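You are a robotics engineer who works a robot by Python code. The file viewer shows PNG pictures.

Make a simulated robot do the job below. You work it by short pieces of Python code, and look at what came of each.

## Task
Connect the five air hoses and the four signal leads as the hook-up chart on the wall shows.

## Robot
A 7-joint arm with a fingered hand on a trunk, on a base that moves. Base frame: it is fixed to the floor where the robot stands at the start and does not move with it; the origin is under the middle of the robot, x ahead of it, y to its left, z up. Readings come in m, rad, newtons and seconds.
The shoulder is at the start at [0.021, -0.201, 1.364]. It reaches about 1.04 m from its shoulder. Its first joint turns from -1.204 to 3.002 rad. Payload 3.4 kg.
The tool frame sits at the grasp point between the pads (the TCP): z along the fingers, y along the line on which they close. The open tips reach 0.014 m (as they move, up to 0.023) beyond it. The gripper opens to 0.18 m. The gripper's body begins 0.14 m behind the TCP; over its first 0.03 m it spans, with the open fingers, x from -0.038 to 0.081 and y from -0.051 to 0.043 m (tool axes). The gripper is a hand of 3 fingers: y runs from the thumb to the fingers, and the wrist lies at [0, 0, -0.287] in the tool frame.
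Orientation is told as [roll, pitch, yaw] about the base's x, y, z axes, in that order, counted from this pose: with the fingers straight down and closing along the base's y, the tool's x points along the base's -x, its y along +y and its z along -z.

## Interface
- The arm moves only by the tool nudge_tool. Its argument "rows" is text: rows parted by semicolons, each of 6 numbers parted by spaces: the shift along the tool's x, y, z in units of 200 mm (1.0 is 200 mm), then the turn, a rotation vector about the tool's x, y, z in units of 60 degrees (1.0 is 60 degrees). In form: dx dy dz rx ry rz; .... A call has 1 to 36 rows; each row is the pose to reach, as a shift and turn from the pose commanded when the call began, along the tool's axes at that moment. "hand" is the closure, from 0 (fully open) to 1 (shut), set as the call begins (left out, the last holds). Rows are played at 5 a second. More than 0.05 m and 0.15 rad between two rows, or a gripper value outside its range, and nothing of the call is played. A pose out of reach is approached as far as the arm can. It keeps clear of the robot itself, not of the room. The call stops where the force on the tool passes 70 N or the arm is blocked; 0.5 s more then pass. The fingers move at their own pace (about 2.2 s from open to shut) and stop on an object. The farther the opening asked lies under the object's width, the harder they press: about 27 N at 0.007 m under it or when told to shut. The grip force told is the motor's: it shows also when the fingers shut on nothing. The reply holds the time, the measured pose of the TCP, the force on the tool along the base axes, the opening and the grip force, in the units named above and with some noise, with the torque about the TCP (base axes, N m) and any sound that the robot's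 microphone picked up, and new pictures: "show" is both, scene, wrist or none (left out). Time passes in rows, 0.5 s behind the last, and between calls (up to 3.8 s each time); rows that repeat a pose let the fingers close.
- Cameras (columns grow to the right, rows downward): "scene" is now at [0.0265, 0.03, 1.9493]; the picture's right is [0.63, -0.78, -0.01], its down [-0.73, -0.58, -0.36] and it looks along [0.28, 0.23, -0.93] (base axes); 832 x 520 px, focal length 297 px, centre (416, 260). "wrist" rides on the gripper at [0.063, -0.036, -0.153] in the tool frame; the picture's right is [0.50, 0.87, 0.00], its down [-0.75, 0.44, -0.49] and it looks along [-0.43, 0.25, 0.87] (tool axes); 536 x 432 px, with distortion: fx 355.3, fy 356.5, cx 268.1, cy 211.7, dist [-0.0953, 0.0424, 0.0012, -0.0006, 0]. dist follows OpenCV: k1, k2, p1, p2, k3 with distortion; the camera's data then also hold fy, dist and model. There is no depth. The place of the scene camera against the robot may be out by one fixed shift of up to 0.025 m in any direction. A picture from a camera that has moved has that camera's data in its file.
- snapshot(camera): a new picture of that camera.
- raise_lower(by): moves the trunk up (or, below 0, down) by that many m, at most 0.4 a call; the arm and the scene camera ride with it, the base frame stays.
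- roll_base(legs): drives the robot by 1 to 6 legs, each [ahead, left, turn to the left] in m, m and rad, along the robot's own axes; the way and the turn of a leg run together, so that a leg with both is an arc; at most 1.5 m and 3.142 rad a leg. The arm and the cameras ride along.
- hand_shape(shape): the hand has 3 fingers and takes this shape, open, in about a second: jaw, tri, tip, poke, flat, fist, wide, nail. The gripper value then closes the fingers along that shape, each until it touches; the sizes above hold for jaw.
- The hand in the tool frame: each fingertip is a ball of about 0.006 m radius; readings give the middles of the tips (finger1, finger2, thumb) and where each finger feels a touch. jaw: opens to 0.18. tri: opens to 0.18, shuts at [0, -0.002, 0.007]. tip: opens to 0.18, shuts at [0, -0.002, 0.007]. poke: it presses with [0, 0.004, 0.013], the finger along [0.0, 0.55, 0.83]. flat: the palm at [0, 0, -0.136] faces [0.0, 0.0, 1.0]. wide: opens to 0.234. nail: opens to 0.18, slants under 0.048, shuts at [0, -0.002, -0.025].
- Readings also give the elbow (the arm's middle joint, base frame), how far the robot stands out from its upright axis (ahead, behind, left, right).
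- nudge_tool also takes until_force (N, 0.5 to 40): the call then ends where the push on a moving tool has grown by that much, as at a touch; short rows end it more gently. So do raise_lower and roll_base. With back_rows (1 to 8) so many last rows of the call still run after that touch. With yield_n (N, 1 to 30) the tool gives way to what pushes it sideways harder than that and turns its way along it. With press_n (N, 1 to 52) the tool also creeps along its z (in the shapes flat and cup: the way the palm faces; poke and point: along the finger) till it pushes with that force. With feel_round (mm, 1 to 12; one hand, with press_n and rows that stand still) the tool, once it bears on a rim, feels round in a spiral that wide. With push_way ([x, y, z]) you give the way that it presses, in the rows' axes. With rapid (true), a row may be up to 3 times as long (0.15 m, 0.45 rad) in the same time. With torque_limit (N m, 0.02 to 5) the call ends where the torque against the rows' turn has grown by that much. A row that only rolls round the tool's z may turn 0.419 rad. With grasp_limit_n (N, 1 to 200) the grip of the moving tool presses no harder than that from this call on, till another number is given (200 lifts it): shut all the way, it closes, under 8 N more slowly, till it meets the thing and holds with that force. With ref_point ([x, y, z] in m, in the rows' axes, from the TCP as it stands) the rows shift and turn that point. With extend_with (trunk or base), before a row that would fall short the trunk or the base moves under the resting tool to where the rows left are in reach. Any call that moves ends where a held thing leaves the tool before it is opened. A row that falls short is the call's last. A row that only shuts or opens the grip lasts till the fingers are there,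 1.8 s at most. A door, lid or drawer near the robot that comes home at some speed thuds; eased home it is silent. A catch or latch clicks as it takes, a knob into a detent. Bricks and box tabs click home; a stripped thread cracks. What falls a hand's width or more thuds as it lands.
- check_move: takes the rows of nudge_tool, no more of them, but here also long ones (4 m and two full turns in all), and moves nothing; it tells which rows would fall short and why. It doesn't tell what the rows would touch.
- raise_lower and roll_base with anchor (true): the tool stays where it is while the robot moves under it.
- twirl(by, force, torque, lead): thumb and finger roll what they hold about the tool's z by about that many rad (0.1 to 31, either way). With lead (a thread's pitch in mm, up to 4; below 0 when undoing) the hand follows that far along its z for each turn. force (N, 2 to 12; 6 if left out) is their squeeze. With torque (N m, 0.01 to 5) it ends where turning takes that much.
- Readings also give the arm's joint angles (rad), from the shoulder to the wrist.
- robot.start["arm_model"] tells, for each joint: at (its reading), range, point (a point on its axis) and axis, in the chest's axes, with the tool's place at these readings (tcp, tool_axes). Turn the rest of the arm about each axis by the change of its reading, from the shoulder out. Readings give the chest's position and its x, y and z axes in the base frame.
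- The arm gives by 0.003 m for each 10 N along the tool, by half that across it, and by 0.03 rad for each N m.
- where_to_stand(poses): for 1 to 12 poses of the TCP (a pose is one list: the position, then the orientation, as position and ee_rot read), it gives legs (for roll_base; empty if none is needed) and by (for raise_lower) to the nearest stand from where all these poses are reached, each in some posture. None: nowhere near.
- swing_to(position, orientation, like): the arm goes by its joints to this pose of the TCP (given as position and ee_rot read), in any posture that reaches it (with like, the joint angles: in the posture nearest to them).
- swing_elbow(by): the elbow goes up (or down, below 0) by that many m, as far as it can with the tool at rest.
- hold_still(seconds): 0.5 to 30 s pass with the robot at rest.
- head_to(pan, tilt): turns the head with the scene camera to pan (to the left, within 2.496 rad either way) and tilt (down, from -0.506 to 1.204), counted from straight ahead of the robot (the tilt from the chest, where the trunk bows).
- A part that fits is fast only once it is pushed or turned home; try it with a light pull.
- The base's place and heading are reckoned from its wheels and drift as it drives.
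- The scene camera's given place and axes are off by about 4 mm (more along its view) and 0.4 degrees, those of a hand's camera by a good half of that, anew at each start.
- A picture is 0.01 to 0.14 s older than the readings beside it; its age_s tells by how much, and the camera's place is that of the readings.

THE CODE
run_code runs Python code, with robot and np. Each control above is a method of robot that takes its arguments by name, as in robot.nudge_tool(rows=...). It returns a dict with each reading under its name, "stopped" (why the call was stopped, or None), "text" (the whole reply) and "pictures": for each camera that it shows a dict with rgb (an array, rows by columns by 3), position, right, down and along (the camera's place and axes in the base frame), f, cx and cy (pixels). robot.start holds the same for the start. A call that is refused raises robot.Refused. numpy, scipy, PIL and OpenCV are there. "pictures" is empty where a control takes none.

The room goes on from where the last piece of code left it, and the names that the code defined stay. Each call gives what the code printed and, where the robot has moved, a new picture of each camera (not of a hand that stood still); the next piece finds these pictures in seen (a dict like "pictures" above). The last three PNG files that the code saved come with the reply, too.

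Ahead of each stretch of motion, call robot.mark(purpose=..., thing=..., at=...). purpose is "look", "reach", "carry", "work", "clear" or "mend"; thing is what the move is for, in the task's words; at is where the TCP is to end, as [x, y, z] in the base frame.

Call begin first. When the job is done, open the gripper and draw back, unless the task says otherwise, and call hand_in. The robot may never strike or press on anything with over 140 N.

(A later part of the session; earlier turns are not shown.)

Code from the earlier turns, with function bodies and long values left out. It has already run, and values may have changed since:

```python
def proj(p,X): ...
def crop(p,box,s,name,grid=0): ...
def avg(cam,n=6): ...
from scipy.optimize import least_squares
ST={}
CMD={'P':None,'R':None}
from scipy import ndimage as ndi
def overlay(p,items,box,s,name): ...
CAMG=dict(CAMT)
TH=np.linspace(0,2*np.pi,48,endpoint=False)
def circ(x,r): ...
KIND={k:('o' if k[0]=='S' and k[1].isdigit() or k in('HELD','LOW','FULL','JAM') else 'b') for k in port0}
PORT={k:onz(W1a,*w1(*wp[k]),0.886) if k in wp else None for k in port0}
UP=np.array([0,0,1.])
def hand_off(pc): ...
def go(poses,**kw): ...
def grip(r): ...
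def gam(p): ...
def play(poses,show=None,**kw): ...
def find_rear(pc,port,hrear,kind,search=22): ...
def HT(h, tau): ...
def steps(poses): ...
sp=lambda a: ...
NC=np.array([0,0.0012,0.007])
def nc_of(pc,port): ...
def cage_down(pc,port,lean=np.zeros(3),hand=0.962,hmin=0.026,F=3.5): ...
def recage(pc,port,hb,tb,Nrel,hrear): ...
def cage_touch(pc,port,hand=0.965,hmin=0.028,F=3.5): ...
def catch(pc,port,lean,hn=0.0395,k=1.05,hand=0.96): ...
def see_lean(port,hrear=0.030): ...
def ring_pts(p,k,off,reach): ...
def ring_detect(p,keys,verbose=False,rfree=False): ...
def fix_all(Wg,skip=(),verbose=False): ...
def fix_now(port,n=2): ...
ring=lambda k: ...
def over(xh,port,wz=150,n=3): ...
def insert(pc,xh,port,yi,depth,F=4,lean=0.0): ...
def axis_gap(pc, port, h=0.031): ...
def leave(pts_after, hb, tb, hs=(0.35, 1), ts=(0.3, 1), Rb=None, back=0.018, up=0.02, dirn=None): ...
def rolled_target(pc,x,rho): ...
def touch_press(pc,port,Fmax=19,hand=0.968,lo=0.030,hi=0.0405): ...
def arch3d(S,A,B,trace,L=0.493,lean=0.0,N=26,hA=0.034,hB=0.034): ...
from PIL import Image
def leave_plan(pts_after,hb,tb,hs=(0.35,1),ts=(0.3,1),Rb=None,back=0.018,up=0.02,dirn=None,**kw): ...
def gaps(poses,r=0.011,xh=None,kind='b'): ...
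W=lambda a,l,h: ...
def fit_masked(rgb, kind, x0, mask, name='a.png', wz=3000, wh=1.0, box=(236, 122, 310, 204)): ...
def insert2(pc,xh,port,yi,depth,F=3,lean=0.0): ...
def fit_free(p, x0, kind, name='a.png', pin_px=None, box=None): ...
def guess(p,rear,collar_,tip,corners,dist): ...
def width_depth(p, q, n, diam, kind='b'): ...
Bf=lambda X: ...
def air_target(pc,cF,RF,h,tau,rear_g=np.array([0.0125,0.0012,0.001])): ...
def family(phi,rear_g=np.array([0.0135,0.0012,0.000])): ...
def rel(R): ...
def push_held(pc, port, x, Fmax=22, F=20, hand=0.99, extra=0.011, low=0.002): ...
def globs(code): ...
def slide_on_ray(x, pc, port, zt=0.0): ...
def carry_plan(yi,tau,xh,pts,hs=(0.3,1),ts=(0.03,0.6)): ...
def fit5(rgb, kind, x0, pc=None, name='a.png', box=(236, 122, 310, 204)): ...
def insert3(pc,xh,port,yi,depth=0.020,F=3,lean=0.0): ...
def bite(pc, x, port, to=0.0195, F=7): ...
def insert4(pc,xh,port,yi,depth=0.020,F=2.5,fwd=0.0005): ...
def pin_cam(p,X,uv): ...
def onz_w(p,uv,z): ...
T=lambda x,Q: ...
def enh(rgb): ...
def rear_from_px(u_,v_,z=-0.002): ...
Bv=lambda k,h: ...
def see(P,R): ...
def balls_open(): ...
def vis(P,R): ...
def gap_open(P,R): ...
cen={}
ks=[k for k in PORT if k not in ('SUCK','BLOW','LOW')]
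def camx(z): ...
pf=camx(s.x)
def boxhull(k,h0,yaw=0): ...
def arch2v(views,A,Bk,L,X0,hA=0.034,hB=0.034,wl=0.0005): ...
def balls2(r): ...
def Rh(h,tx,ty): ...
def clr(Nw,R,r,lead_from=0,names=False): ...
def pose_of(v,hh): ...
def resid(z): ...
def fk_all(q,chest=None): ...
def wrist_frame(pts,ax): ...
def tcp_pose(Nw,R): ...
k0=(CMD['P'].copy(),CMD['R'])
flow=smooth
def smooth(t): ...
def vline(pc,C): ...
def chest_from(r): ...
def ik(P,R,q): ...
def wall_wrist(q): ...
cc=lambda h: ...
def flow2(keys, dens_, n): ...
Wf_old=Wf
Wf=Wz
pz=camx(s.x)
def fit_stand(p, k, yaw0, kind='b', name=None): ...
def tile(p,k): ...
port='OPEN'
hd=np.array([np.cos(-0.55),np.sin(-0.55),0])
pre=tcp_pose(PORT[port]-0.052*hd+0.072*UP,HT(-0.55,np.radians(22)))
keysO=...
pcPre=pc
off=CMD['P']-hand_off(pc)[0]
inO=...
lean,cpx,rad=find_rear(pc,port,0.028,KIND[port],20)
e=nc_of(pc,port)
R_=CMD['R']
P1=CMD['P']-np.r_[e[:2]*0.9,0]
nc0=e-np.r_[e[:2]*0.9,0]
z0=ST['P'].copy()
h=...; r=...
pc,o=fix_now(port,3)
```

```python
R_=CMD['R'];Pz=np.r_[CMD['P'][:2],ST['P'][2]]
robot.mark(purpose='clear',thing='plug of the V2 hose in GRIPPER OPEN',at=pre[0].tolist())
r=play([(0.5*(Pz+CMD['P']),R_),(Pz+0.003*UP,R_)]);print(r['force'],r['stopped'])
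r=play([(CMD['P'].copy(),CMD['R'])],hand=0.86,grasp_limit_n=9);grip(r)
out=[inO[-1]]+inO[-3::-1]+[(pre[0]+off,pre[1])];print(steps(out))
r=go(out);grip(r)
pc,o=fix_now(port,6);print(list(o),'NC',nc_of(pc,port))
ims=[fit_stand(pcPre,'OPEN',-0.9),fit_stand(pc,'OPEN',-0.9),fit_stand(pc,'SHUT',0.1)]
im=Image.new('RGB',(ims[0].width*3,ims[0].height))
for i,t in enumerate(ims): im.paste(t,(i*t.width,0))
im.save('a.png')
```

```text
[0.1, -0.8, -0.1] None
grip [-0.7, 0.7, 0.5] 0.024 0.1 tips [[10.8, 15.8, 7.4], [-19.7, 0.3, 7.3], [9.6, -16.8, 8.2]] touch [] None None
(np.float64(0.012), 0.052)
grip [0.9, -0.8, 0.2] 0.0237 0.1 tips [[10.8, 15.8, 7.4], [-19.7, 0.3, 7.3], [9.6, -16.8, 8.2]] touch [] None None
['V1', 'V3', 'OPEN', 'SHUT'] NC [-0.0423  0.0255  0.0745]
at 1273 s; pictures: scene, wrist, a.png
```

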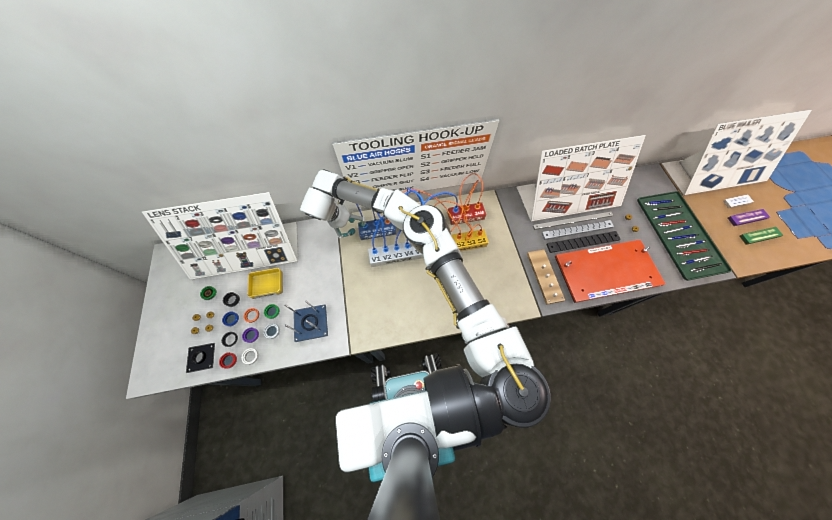

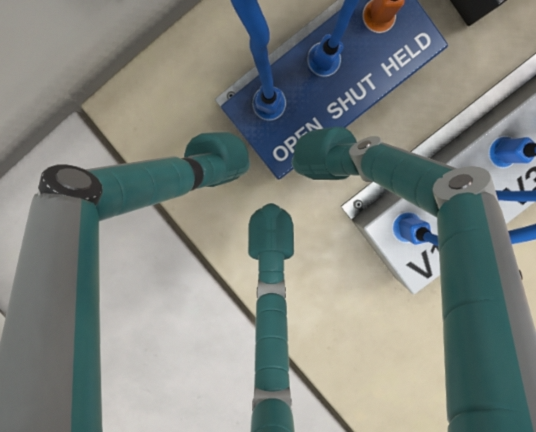

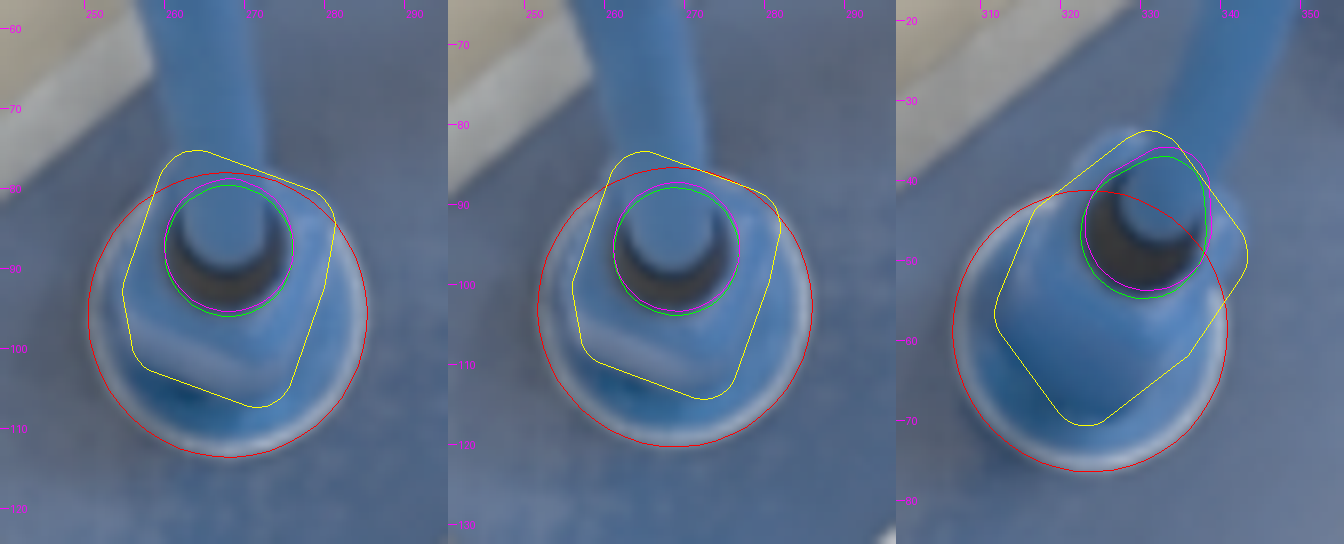

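```python
ps=flow([(CMD['P'].copy(),CMD['R'])]+keysO[-2:0:-1]+[k0],vmax=0.045,wmax=0.14)
print(len(ps),[gap_open(*q)[0] for q in ps])
robot.mark(purpose='clear',thing='hand clear of the hoses and leads',at=k0[0].tolist())
r=go(ps,hand=0.0);grip(r)
def heights():
    global Wf
    Wz,_=avg('wrist',16);Wf=Wz
    a=ndi.gaussian_filter(Wz['rgb'].astype(float),(0.5,0.5,0));c2={}
    Y,X_=np.mgrid[:a.shape[0],:a.shape[1]];v=a.max(2);vs=ndi.gaussian_filter(v,1.0)
    sh=proj(Wz,PORT['V3'])[0]-proj(Wf_old,PORT['V3'])[0]
    for k in PORT:
        g=cen[k]+sh;m=np.hypot(X_-g[0],Y-g[1])<5.5
        i,j=np.unravel_index(np.argmin(np.where(m,vs,999)),v.shape)
        w=np.clip(v[i,j]+45-v,0,None)*(np.hypot(X_-j,Y-i)<4.2);c2[k]=np.array([(w*X_).sum(),(w*Y).sum()])/w.sum()
    s=least_squares(lambda z:np.r_[np.concatenate([proj(camx(z),PORT[k]+0.0295*UP)[0]-c2[k] for k in ks]),z[:3]/0.01,z[3:]/0.03],np.zeros(6),loss='soft_l1',f_scale=0.4,x_scale=[1e-3]*6);p=camx(s.x);out={}
    for k in PORT:
        g=proj(p,PORT[k]+0.0295*UP)[0];d=(proj(p,PORT[k]+0.0305*UP)[0]-g);out[k]=round(float((c2[k]-g)@d/(d@d)),1)
    return p,out
pz2,out=heights();print(out)
Image.fromarray(pz2['rgb']).crop((20,0,470,320)).resize((1575,1120),Image.BICUBIC).save('a.png')
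ims=[tile(pz,'OPEN'),tile(pz2,'OPEN'),tile(pz2,'SHUT')]
im=Image.new('RGB',(ims[0].width*3,ims[0].height))
for i,t in enumerate(ims): im.paste(t,(i*t.width,0))
im.save('b.png')
```

```text
12 [20, 13, 16, 52, 85, 111, 135, 123, 110, 102, 101, 103]
grip [-0.4, -0.2, -0.3] 0.1788 0.1 tips [[48.2, 83.0, 7.5], [-96.5, -0.4, 6.5], [48.1, -82.6, 6.1]] touch [] None None
{'V1': 0.6, 'V2': -0.9, 'V3': -0.1, 'V4': -0.7, 'V5': -0.7, 'S1': -0.3, 'S2': 1.1, 'S3': -0.1, 'S4': 1.0, 'OPEN': 0.3, 'SHUT': -0.1, 'HELD': 2.1, 'SUCK': 0.3, 'BLOW': -0.2, 'LOW': -0.2, 'FLIP': -0.3, 'FULL': 0.3, 'JAM': -0.1}
at 1276 s; pictures: scene, wrist, a.png, b.png
```

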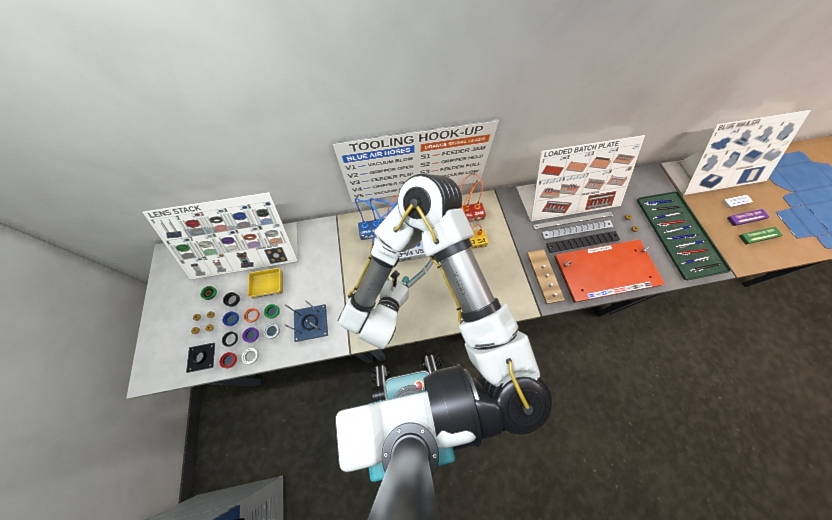

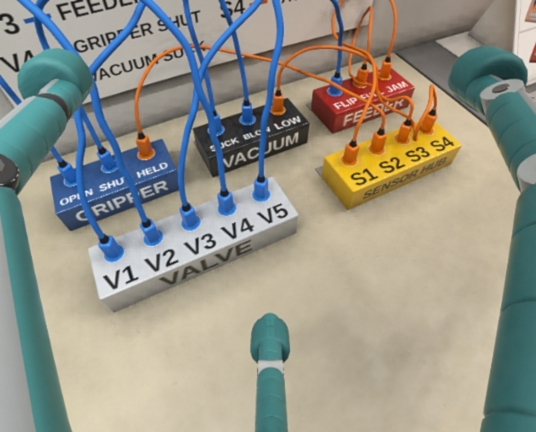

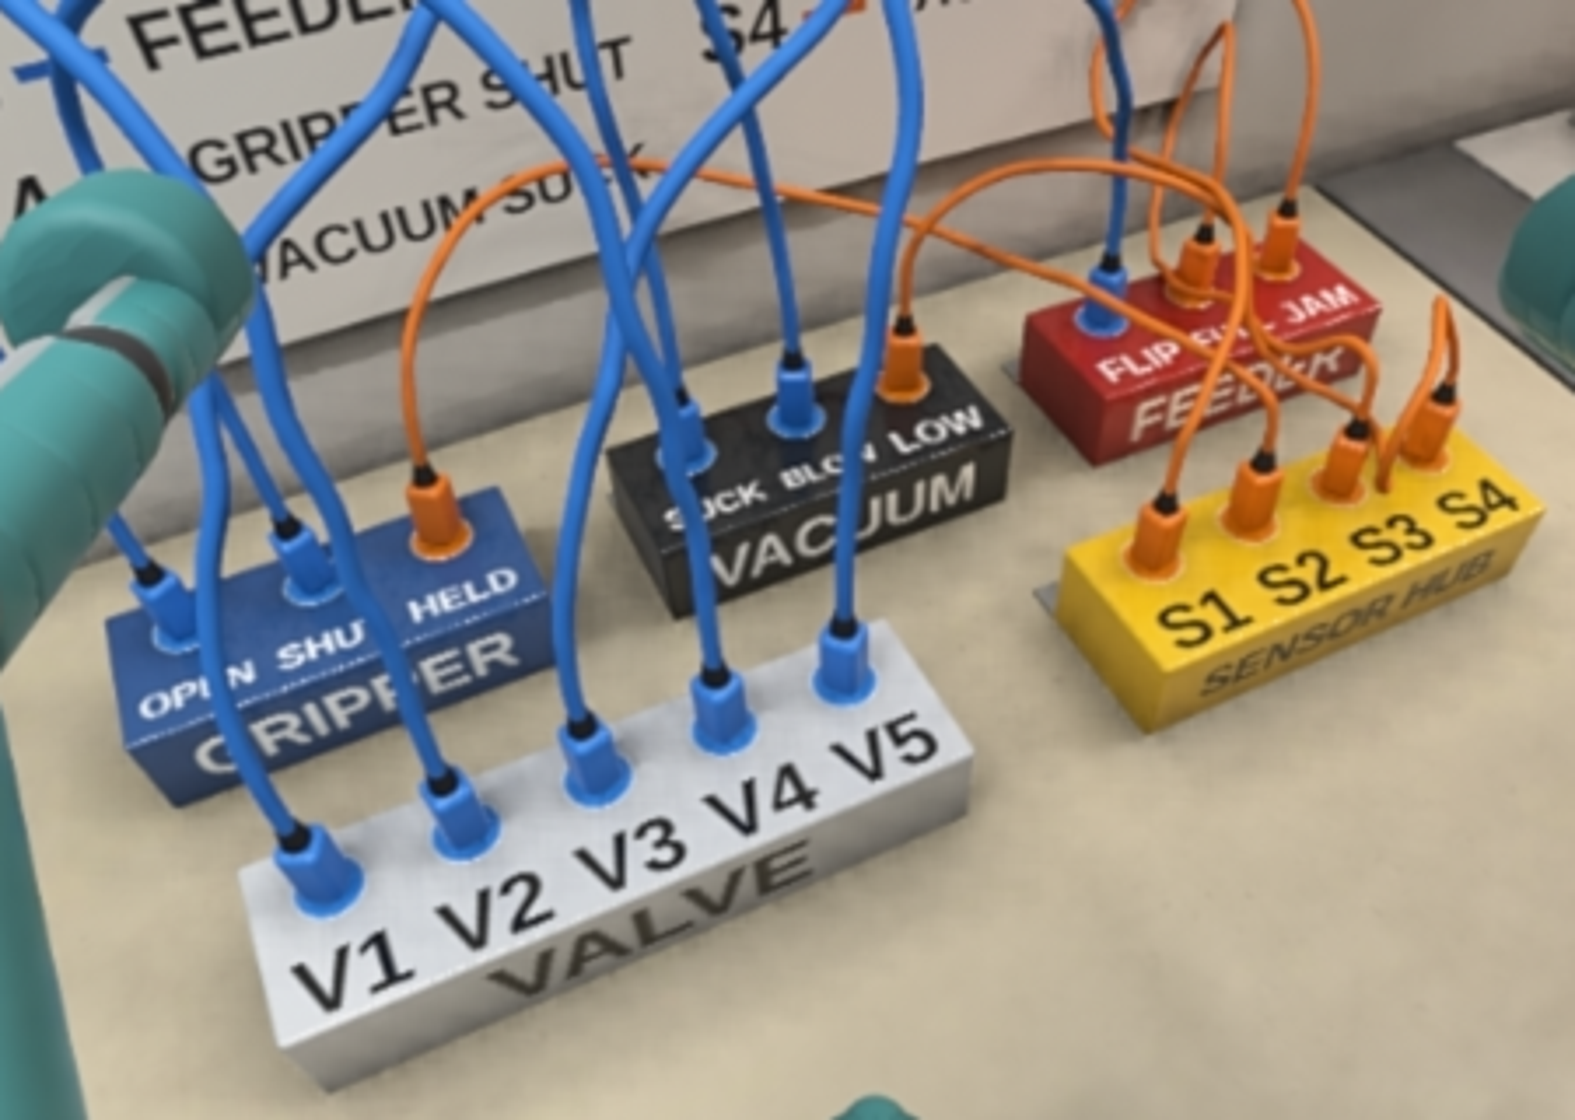

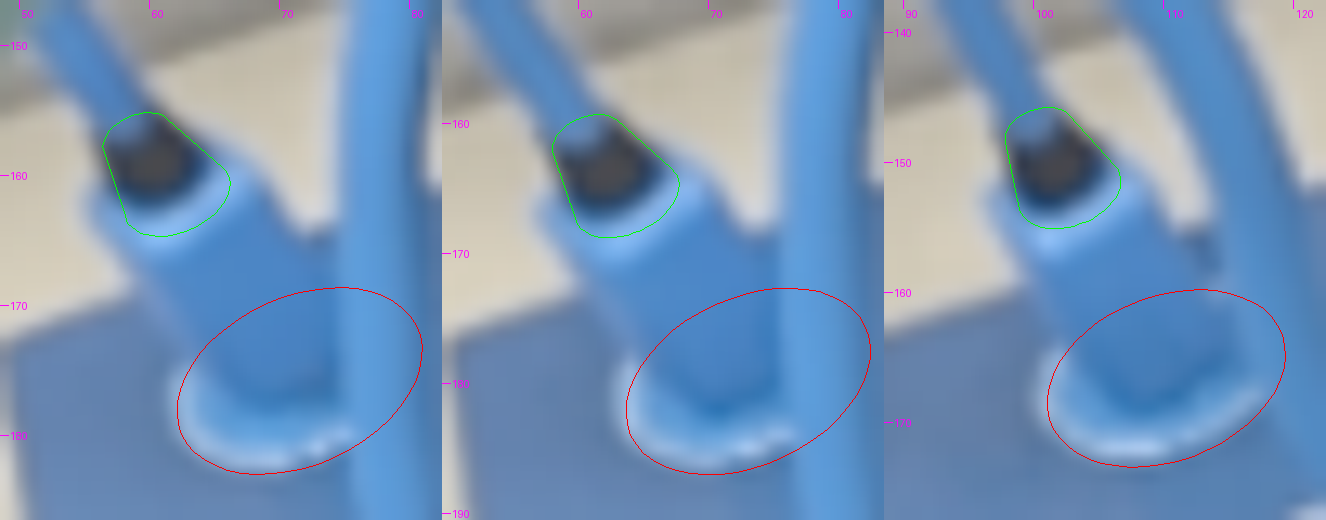

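```python
def tile2(p,k,yaw):
    it=[('hull',proj(p,Bv(k,0)+np.c_[circ(0,0.0118)[:,1:],np.zeros(48)]),(0,255,255)),('hull',proj(p,boxhull(k,0.0,yaw)),(0,255,0))]
    g=proj(p,Bv(k,0.012))[0].round().astype(int);box=(g[0]-15,g[1]-18,g[0]+15,g[1]+16)
    A=crop(gam(p),box,12,'a.png');B_=overlay(gam(p),it,box,12,'a.png');im=Image.new('RGB',(A.width,A.height*2));im.paste(A,(0,0));im.paste(B_,(0,A.height));return im
ims=[tile2(pf,'HELD',-0.35),tile2(pz,'HELD',-0.45),tile2(pz2,'HELD',-0.45),tile2(pz2,'LOW',-0.35)]
im=Image.new('RGB',(ims[0].width*4,ims[0].height))
for i,t in enumerate(ims): im.paste(t,(i*t.width,0))
im.save('a.png')
overlay(gam(pc),[('hull',proj(pc,boxhull('HELD',0.0,-0.45)),(0,255,0)),('hull',proj(pc,boxhull('HELD',0.005,-0.45)),(255,0,255)),('hull',proj(pc,Bv('HELD',0)+np.c_[circ(0,0.0118)[:,1:],np.zeros(48)]),(0,255,255))],(350,0,420,45),14,'b.png')
```

```text
at 1276 s; pictures: a.png, b.png
```

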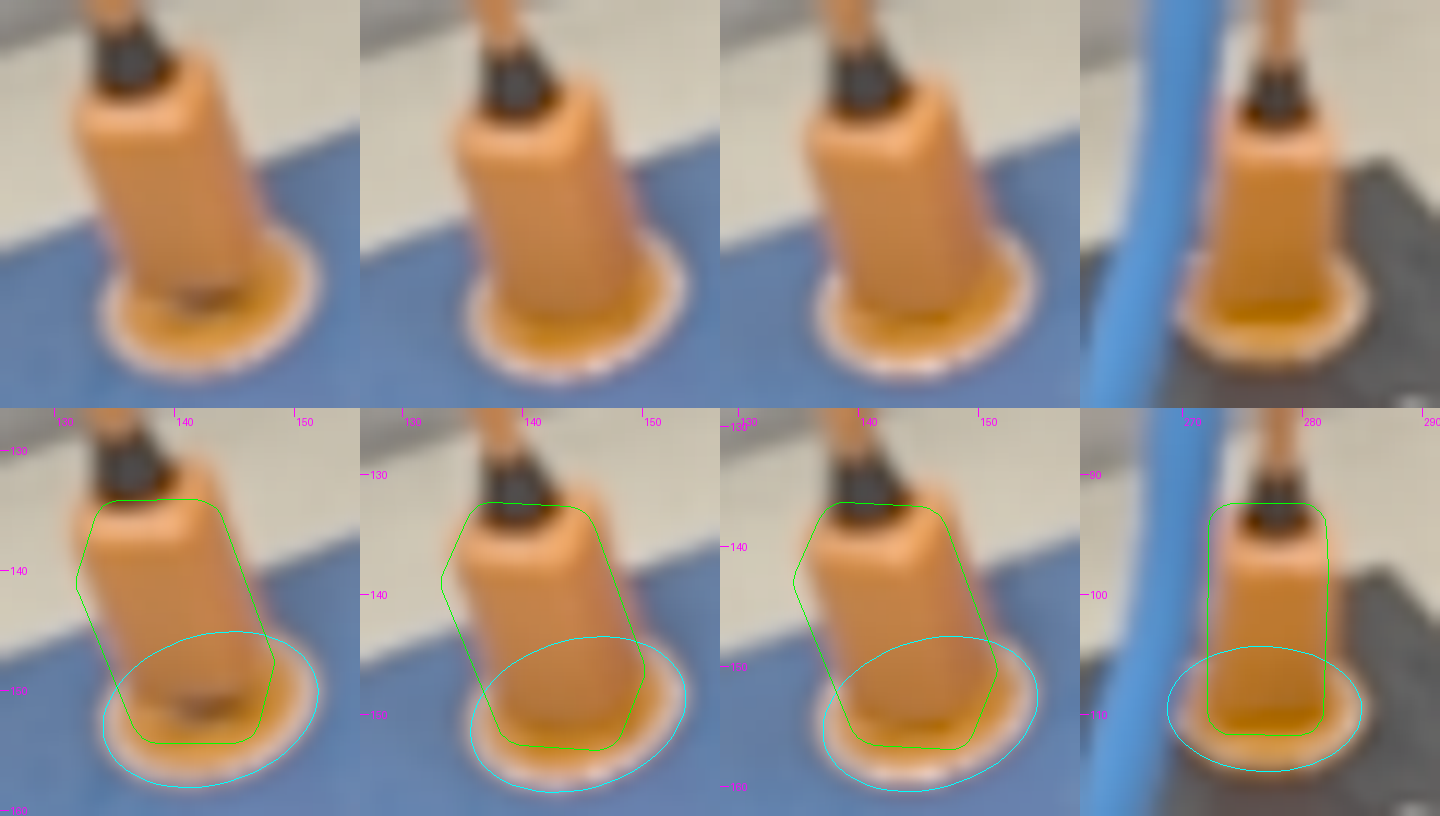

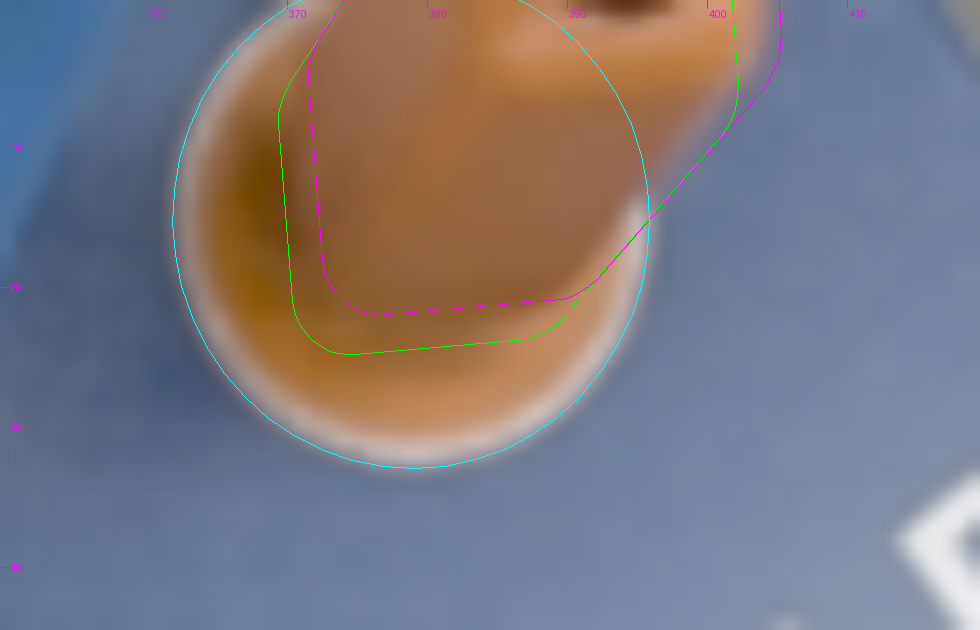

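```python
def cone_pts(k,d): return np.r_[PORT[k]+d+0.026*UP+np.c_[circ(0,0.00482)[:,1:],np.zeros(48)]]
hd2=np.array([np.cos(-0.5),np.sin(-0.5),0])
it=[('hull',proj(pc,cone_pts('HELD',0.0024*hd2+0.0005*UP)),(0,255,0)),('hull',proj(pc,cone_pts('HELD',0.0005*hd2+0.002*UP)),(255,0,255)),('hull',proj(pc,cone_pts('HELD',0.0024*hd2+0.005*UP)),(255,0,0))]
overlay(gam(pc),it,(375,0,415,20),24,'a.png')
# front view: how the collar moved between the loose and the pressed state, against its neighbours
for nm,p in (('loose',pf),('pressed',pz),('now',pz2)):
    a=ndi.gaussian_filter(p['rgb'].astype(float),(0.5,0.5,0));v=a.max(2);vs=ndi.gaussian_filter(v,1.0);Y,X_=np.mgrid[:a.shape[0],:a.shape[1]];row=[]
    for k in ('HELD','SHUT','LOW'):
        g=proj(p,PORT[k]+0.0295*UP)[0];m=np.hypot(X_-g[0],Y-g[1])<6;i,j=np.unravel_index(np.argmin(np.where(m,vs,999)),v.shape)
        w=np.clip(v[i,j]+45-v,0,None)*(np.hypot(X_-j,Y-i)<4.2);row.append((np.array([(w*X_).sum(),(w*Y).sum()])/w.sum()-g).round(2))
    print(nm,row)
g=proj(pz2,PORT['HELD']+0.0295*UP)[0]
print('per mm up',proj(pz2,PORT['HELD']+0.0305*UP)[0]-g,'per mm lean',proj(pz2,PORT['HELD']+0.0295*UP+0.001*hd2)[0]-g)
```

```text
loose [array([-0.26, -3.35]), array([0.32, 0.32]), array([0.61, 0.46])]
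pressed [array([ 1.31, -1.55]), array([0.2, 0.3]), array([0.65, 0.42])]
now [array([ 1.07, -1.86]), array([-0.03,  0.08]), array([0.57, 0.16])]
per mm up [-0.2278 -0.5916] per mm lean [ 0.2852 -0.5496]
at 1276 s; pictures: a.png
```

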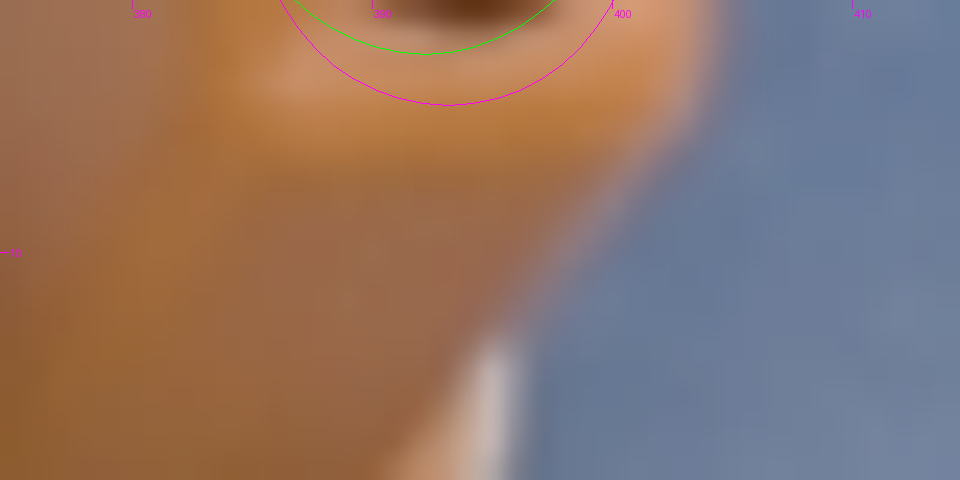

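Request:
hand_in()

```text
Handed in.
```

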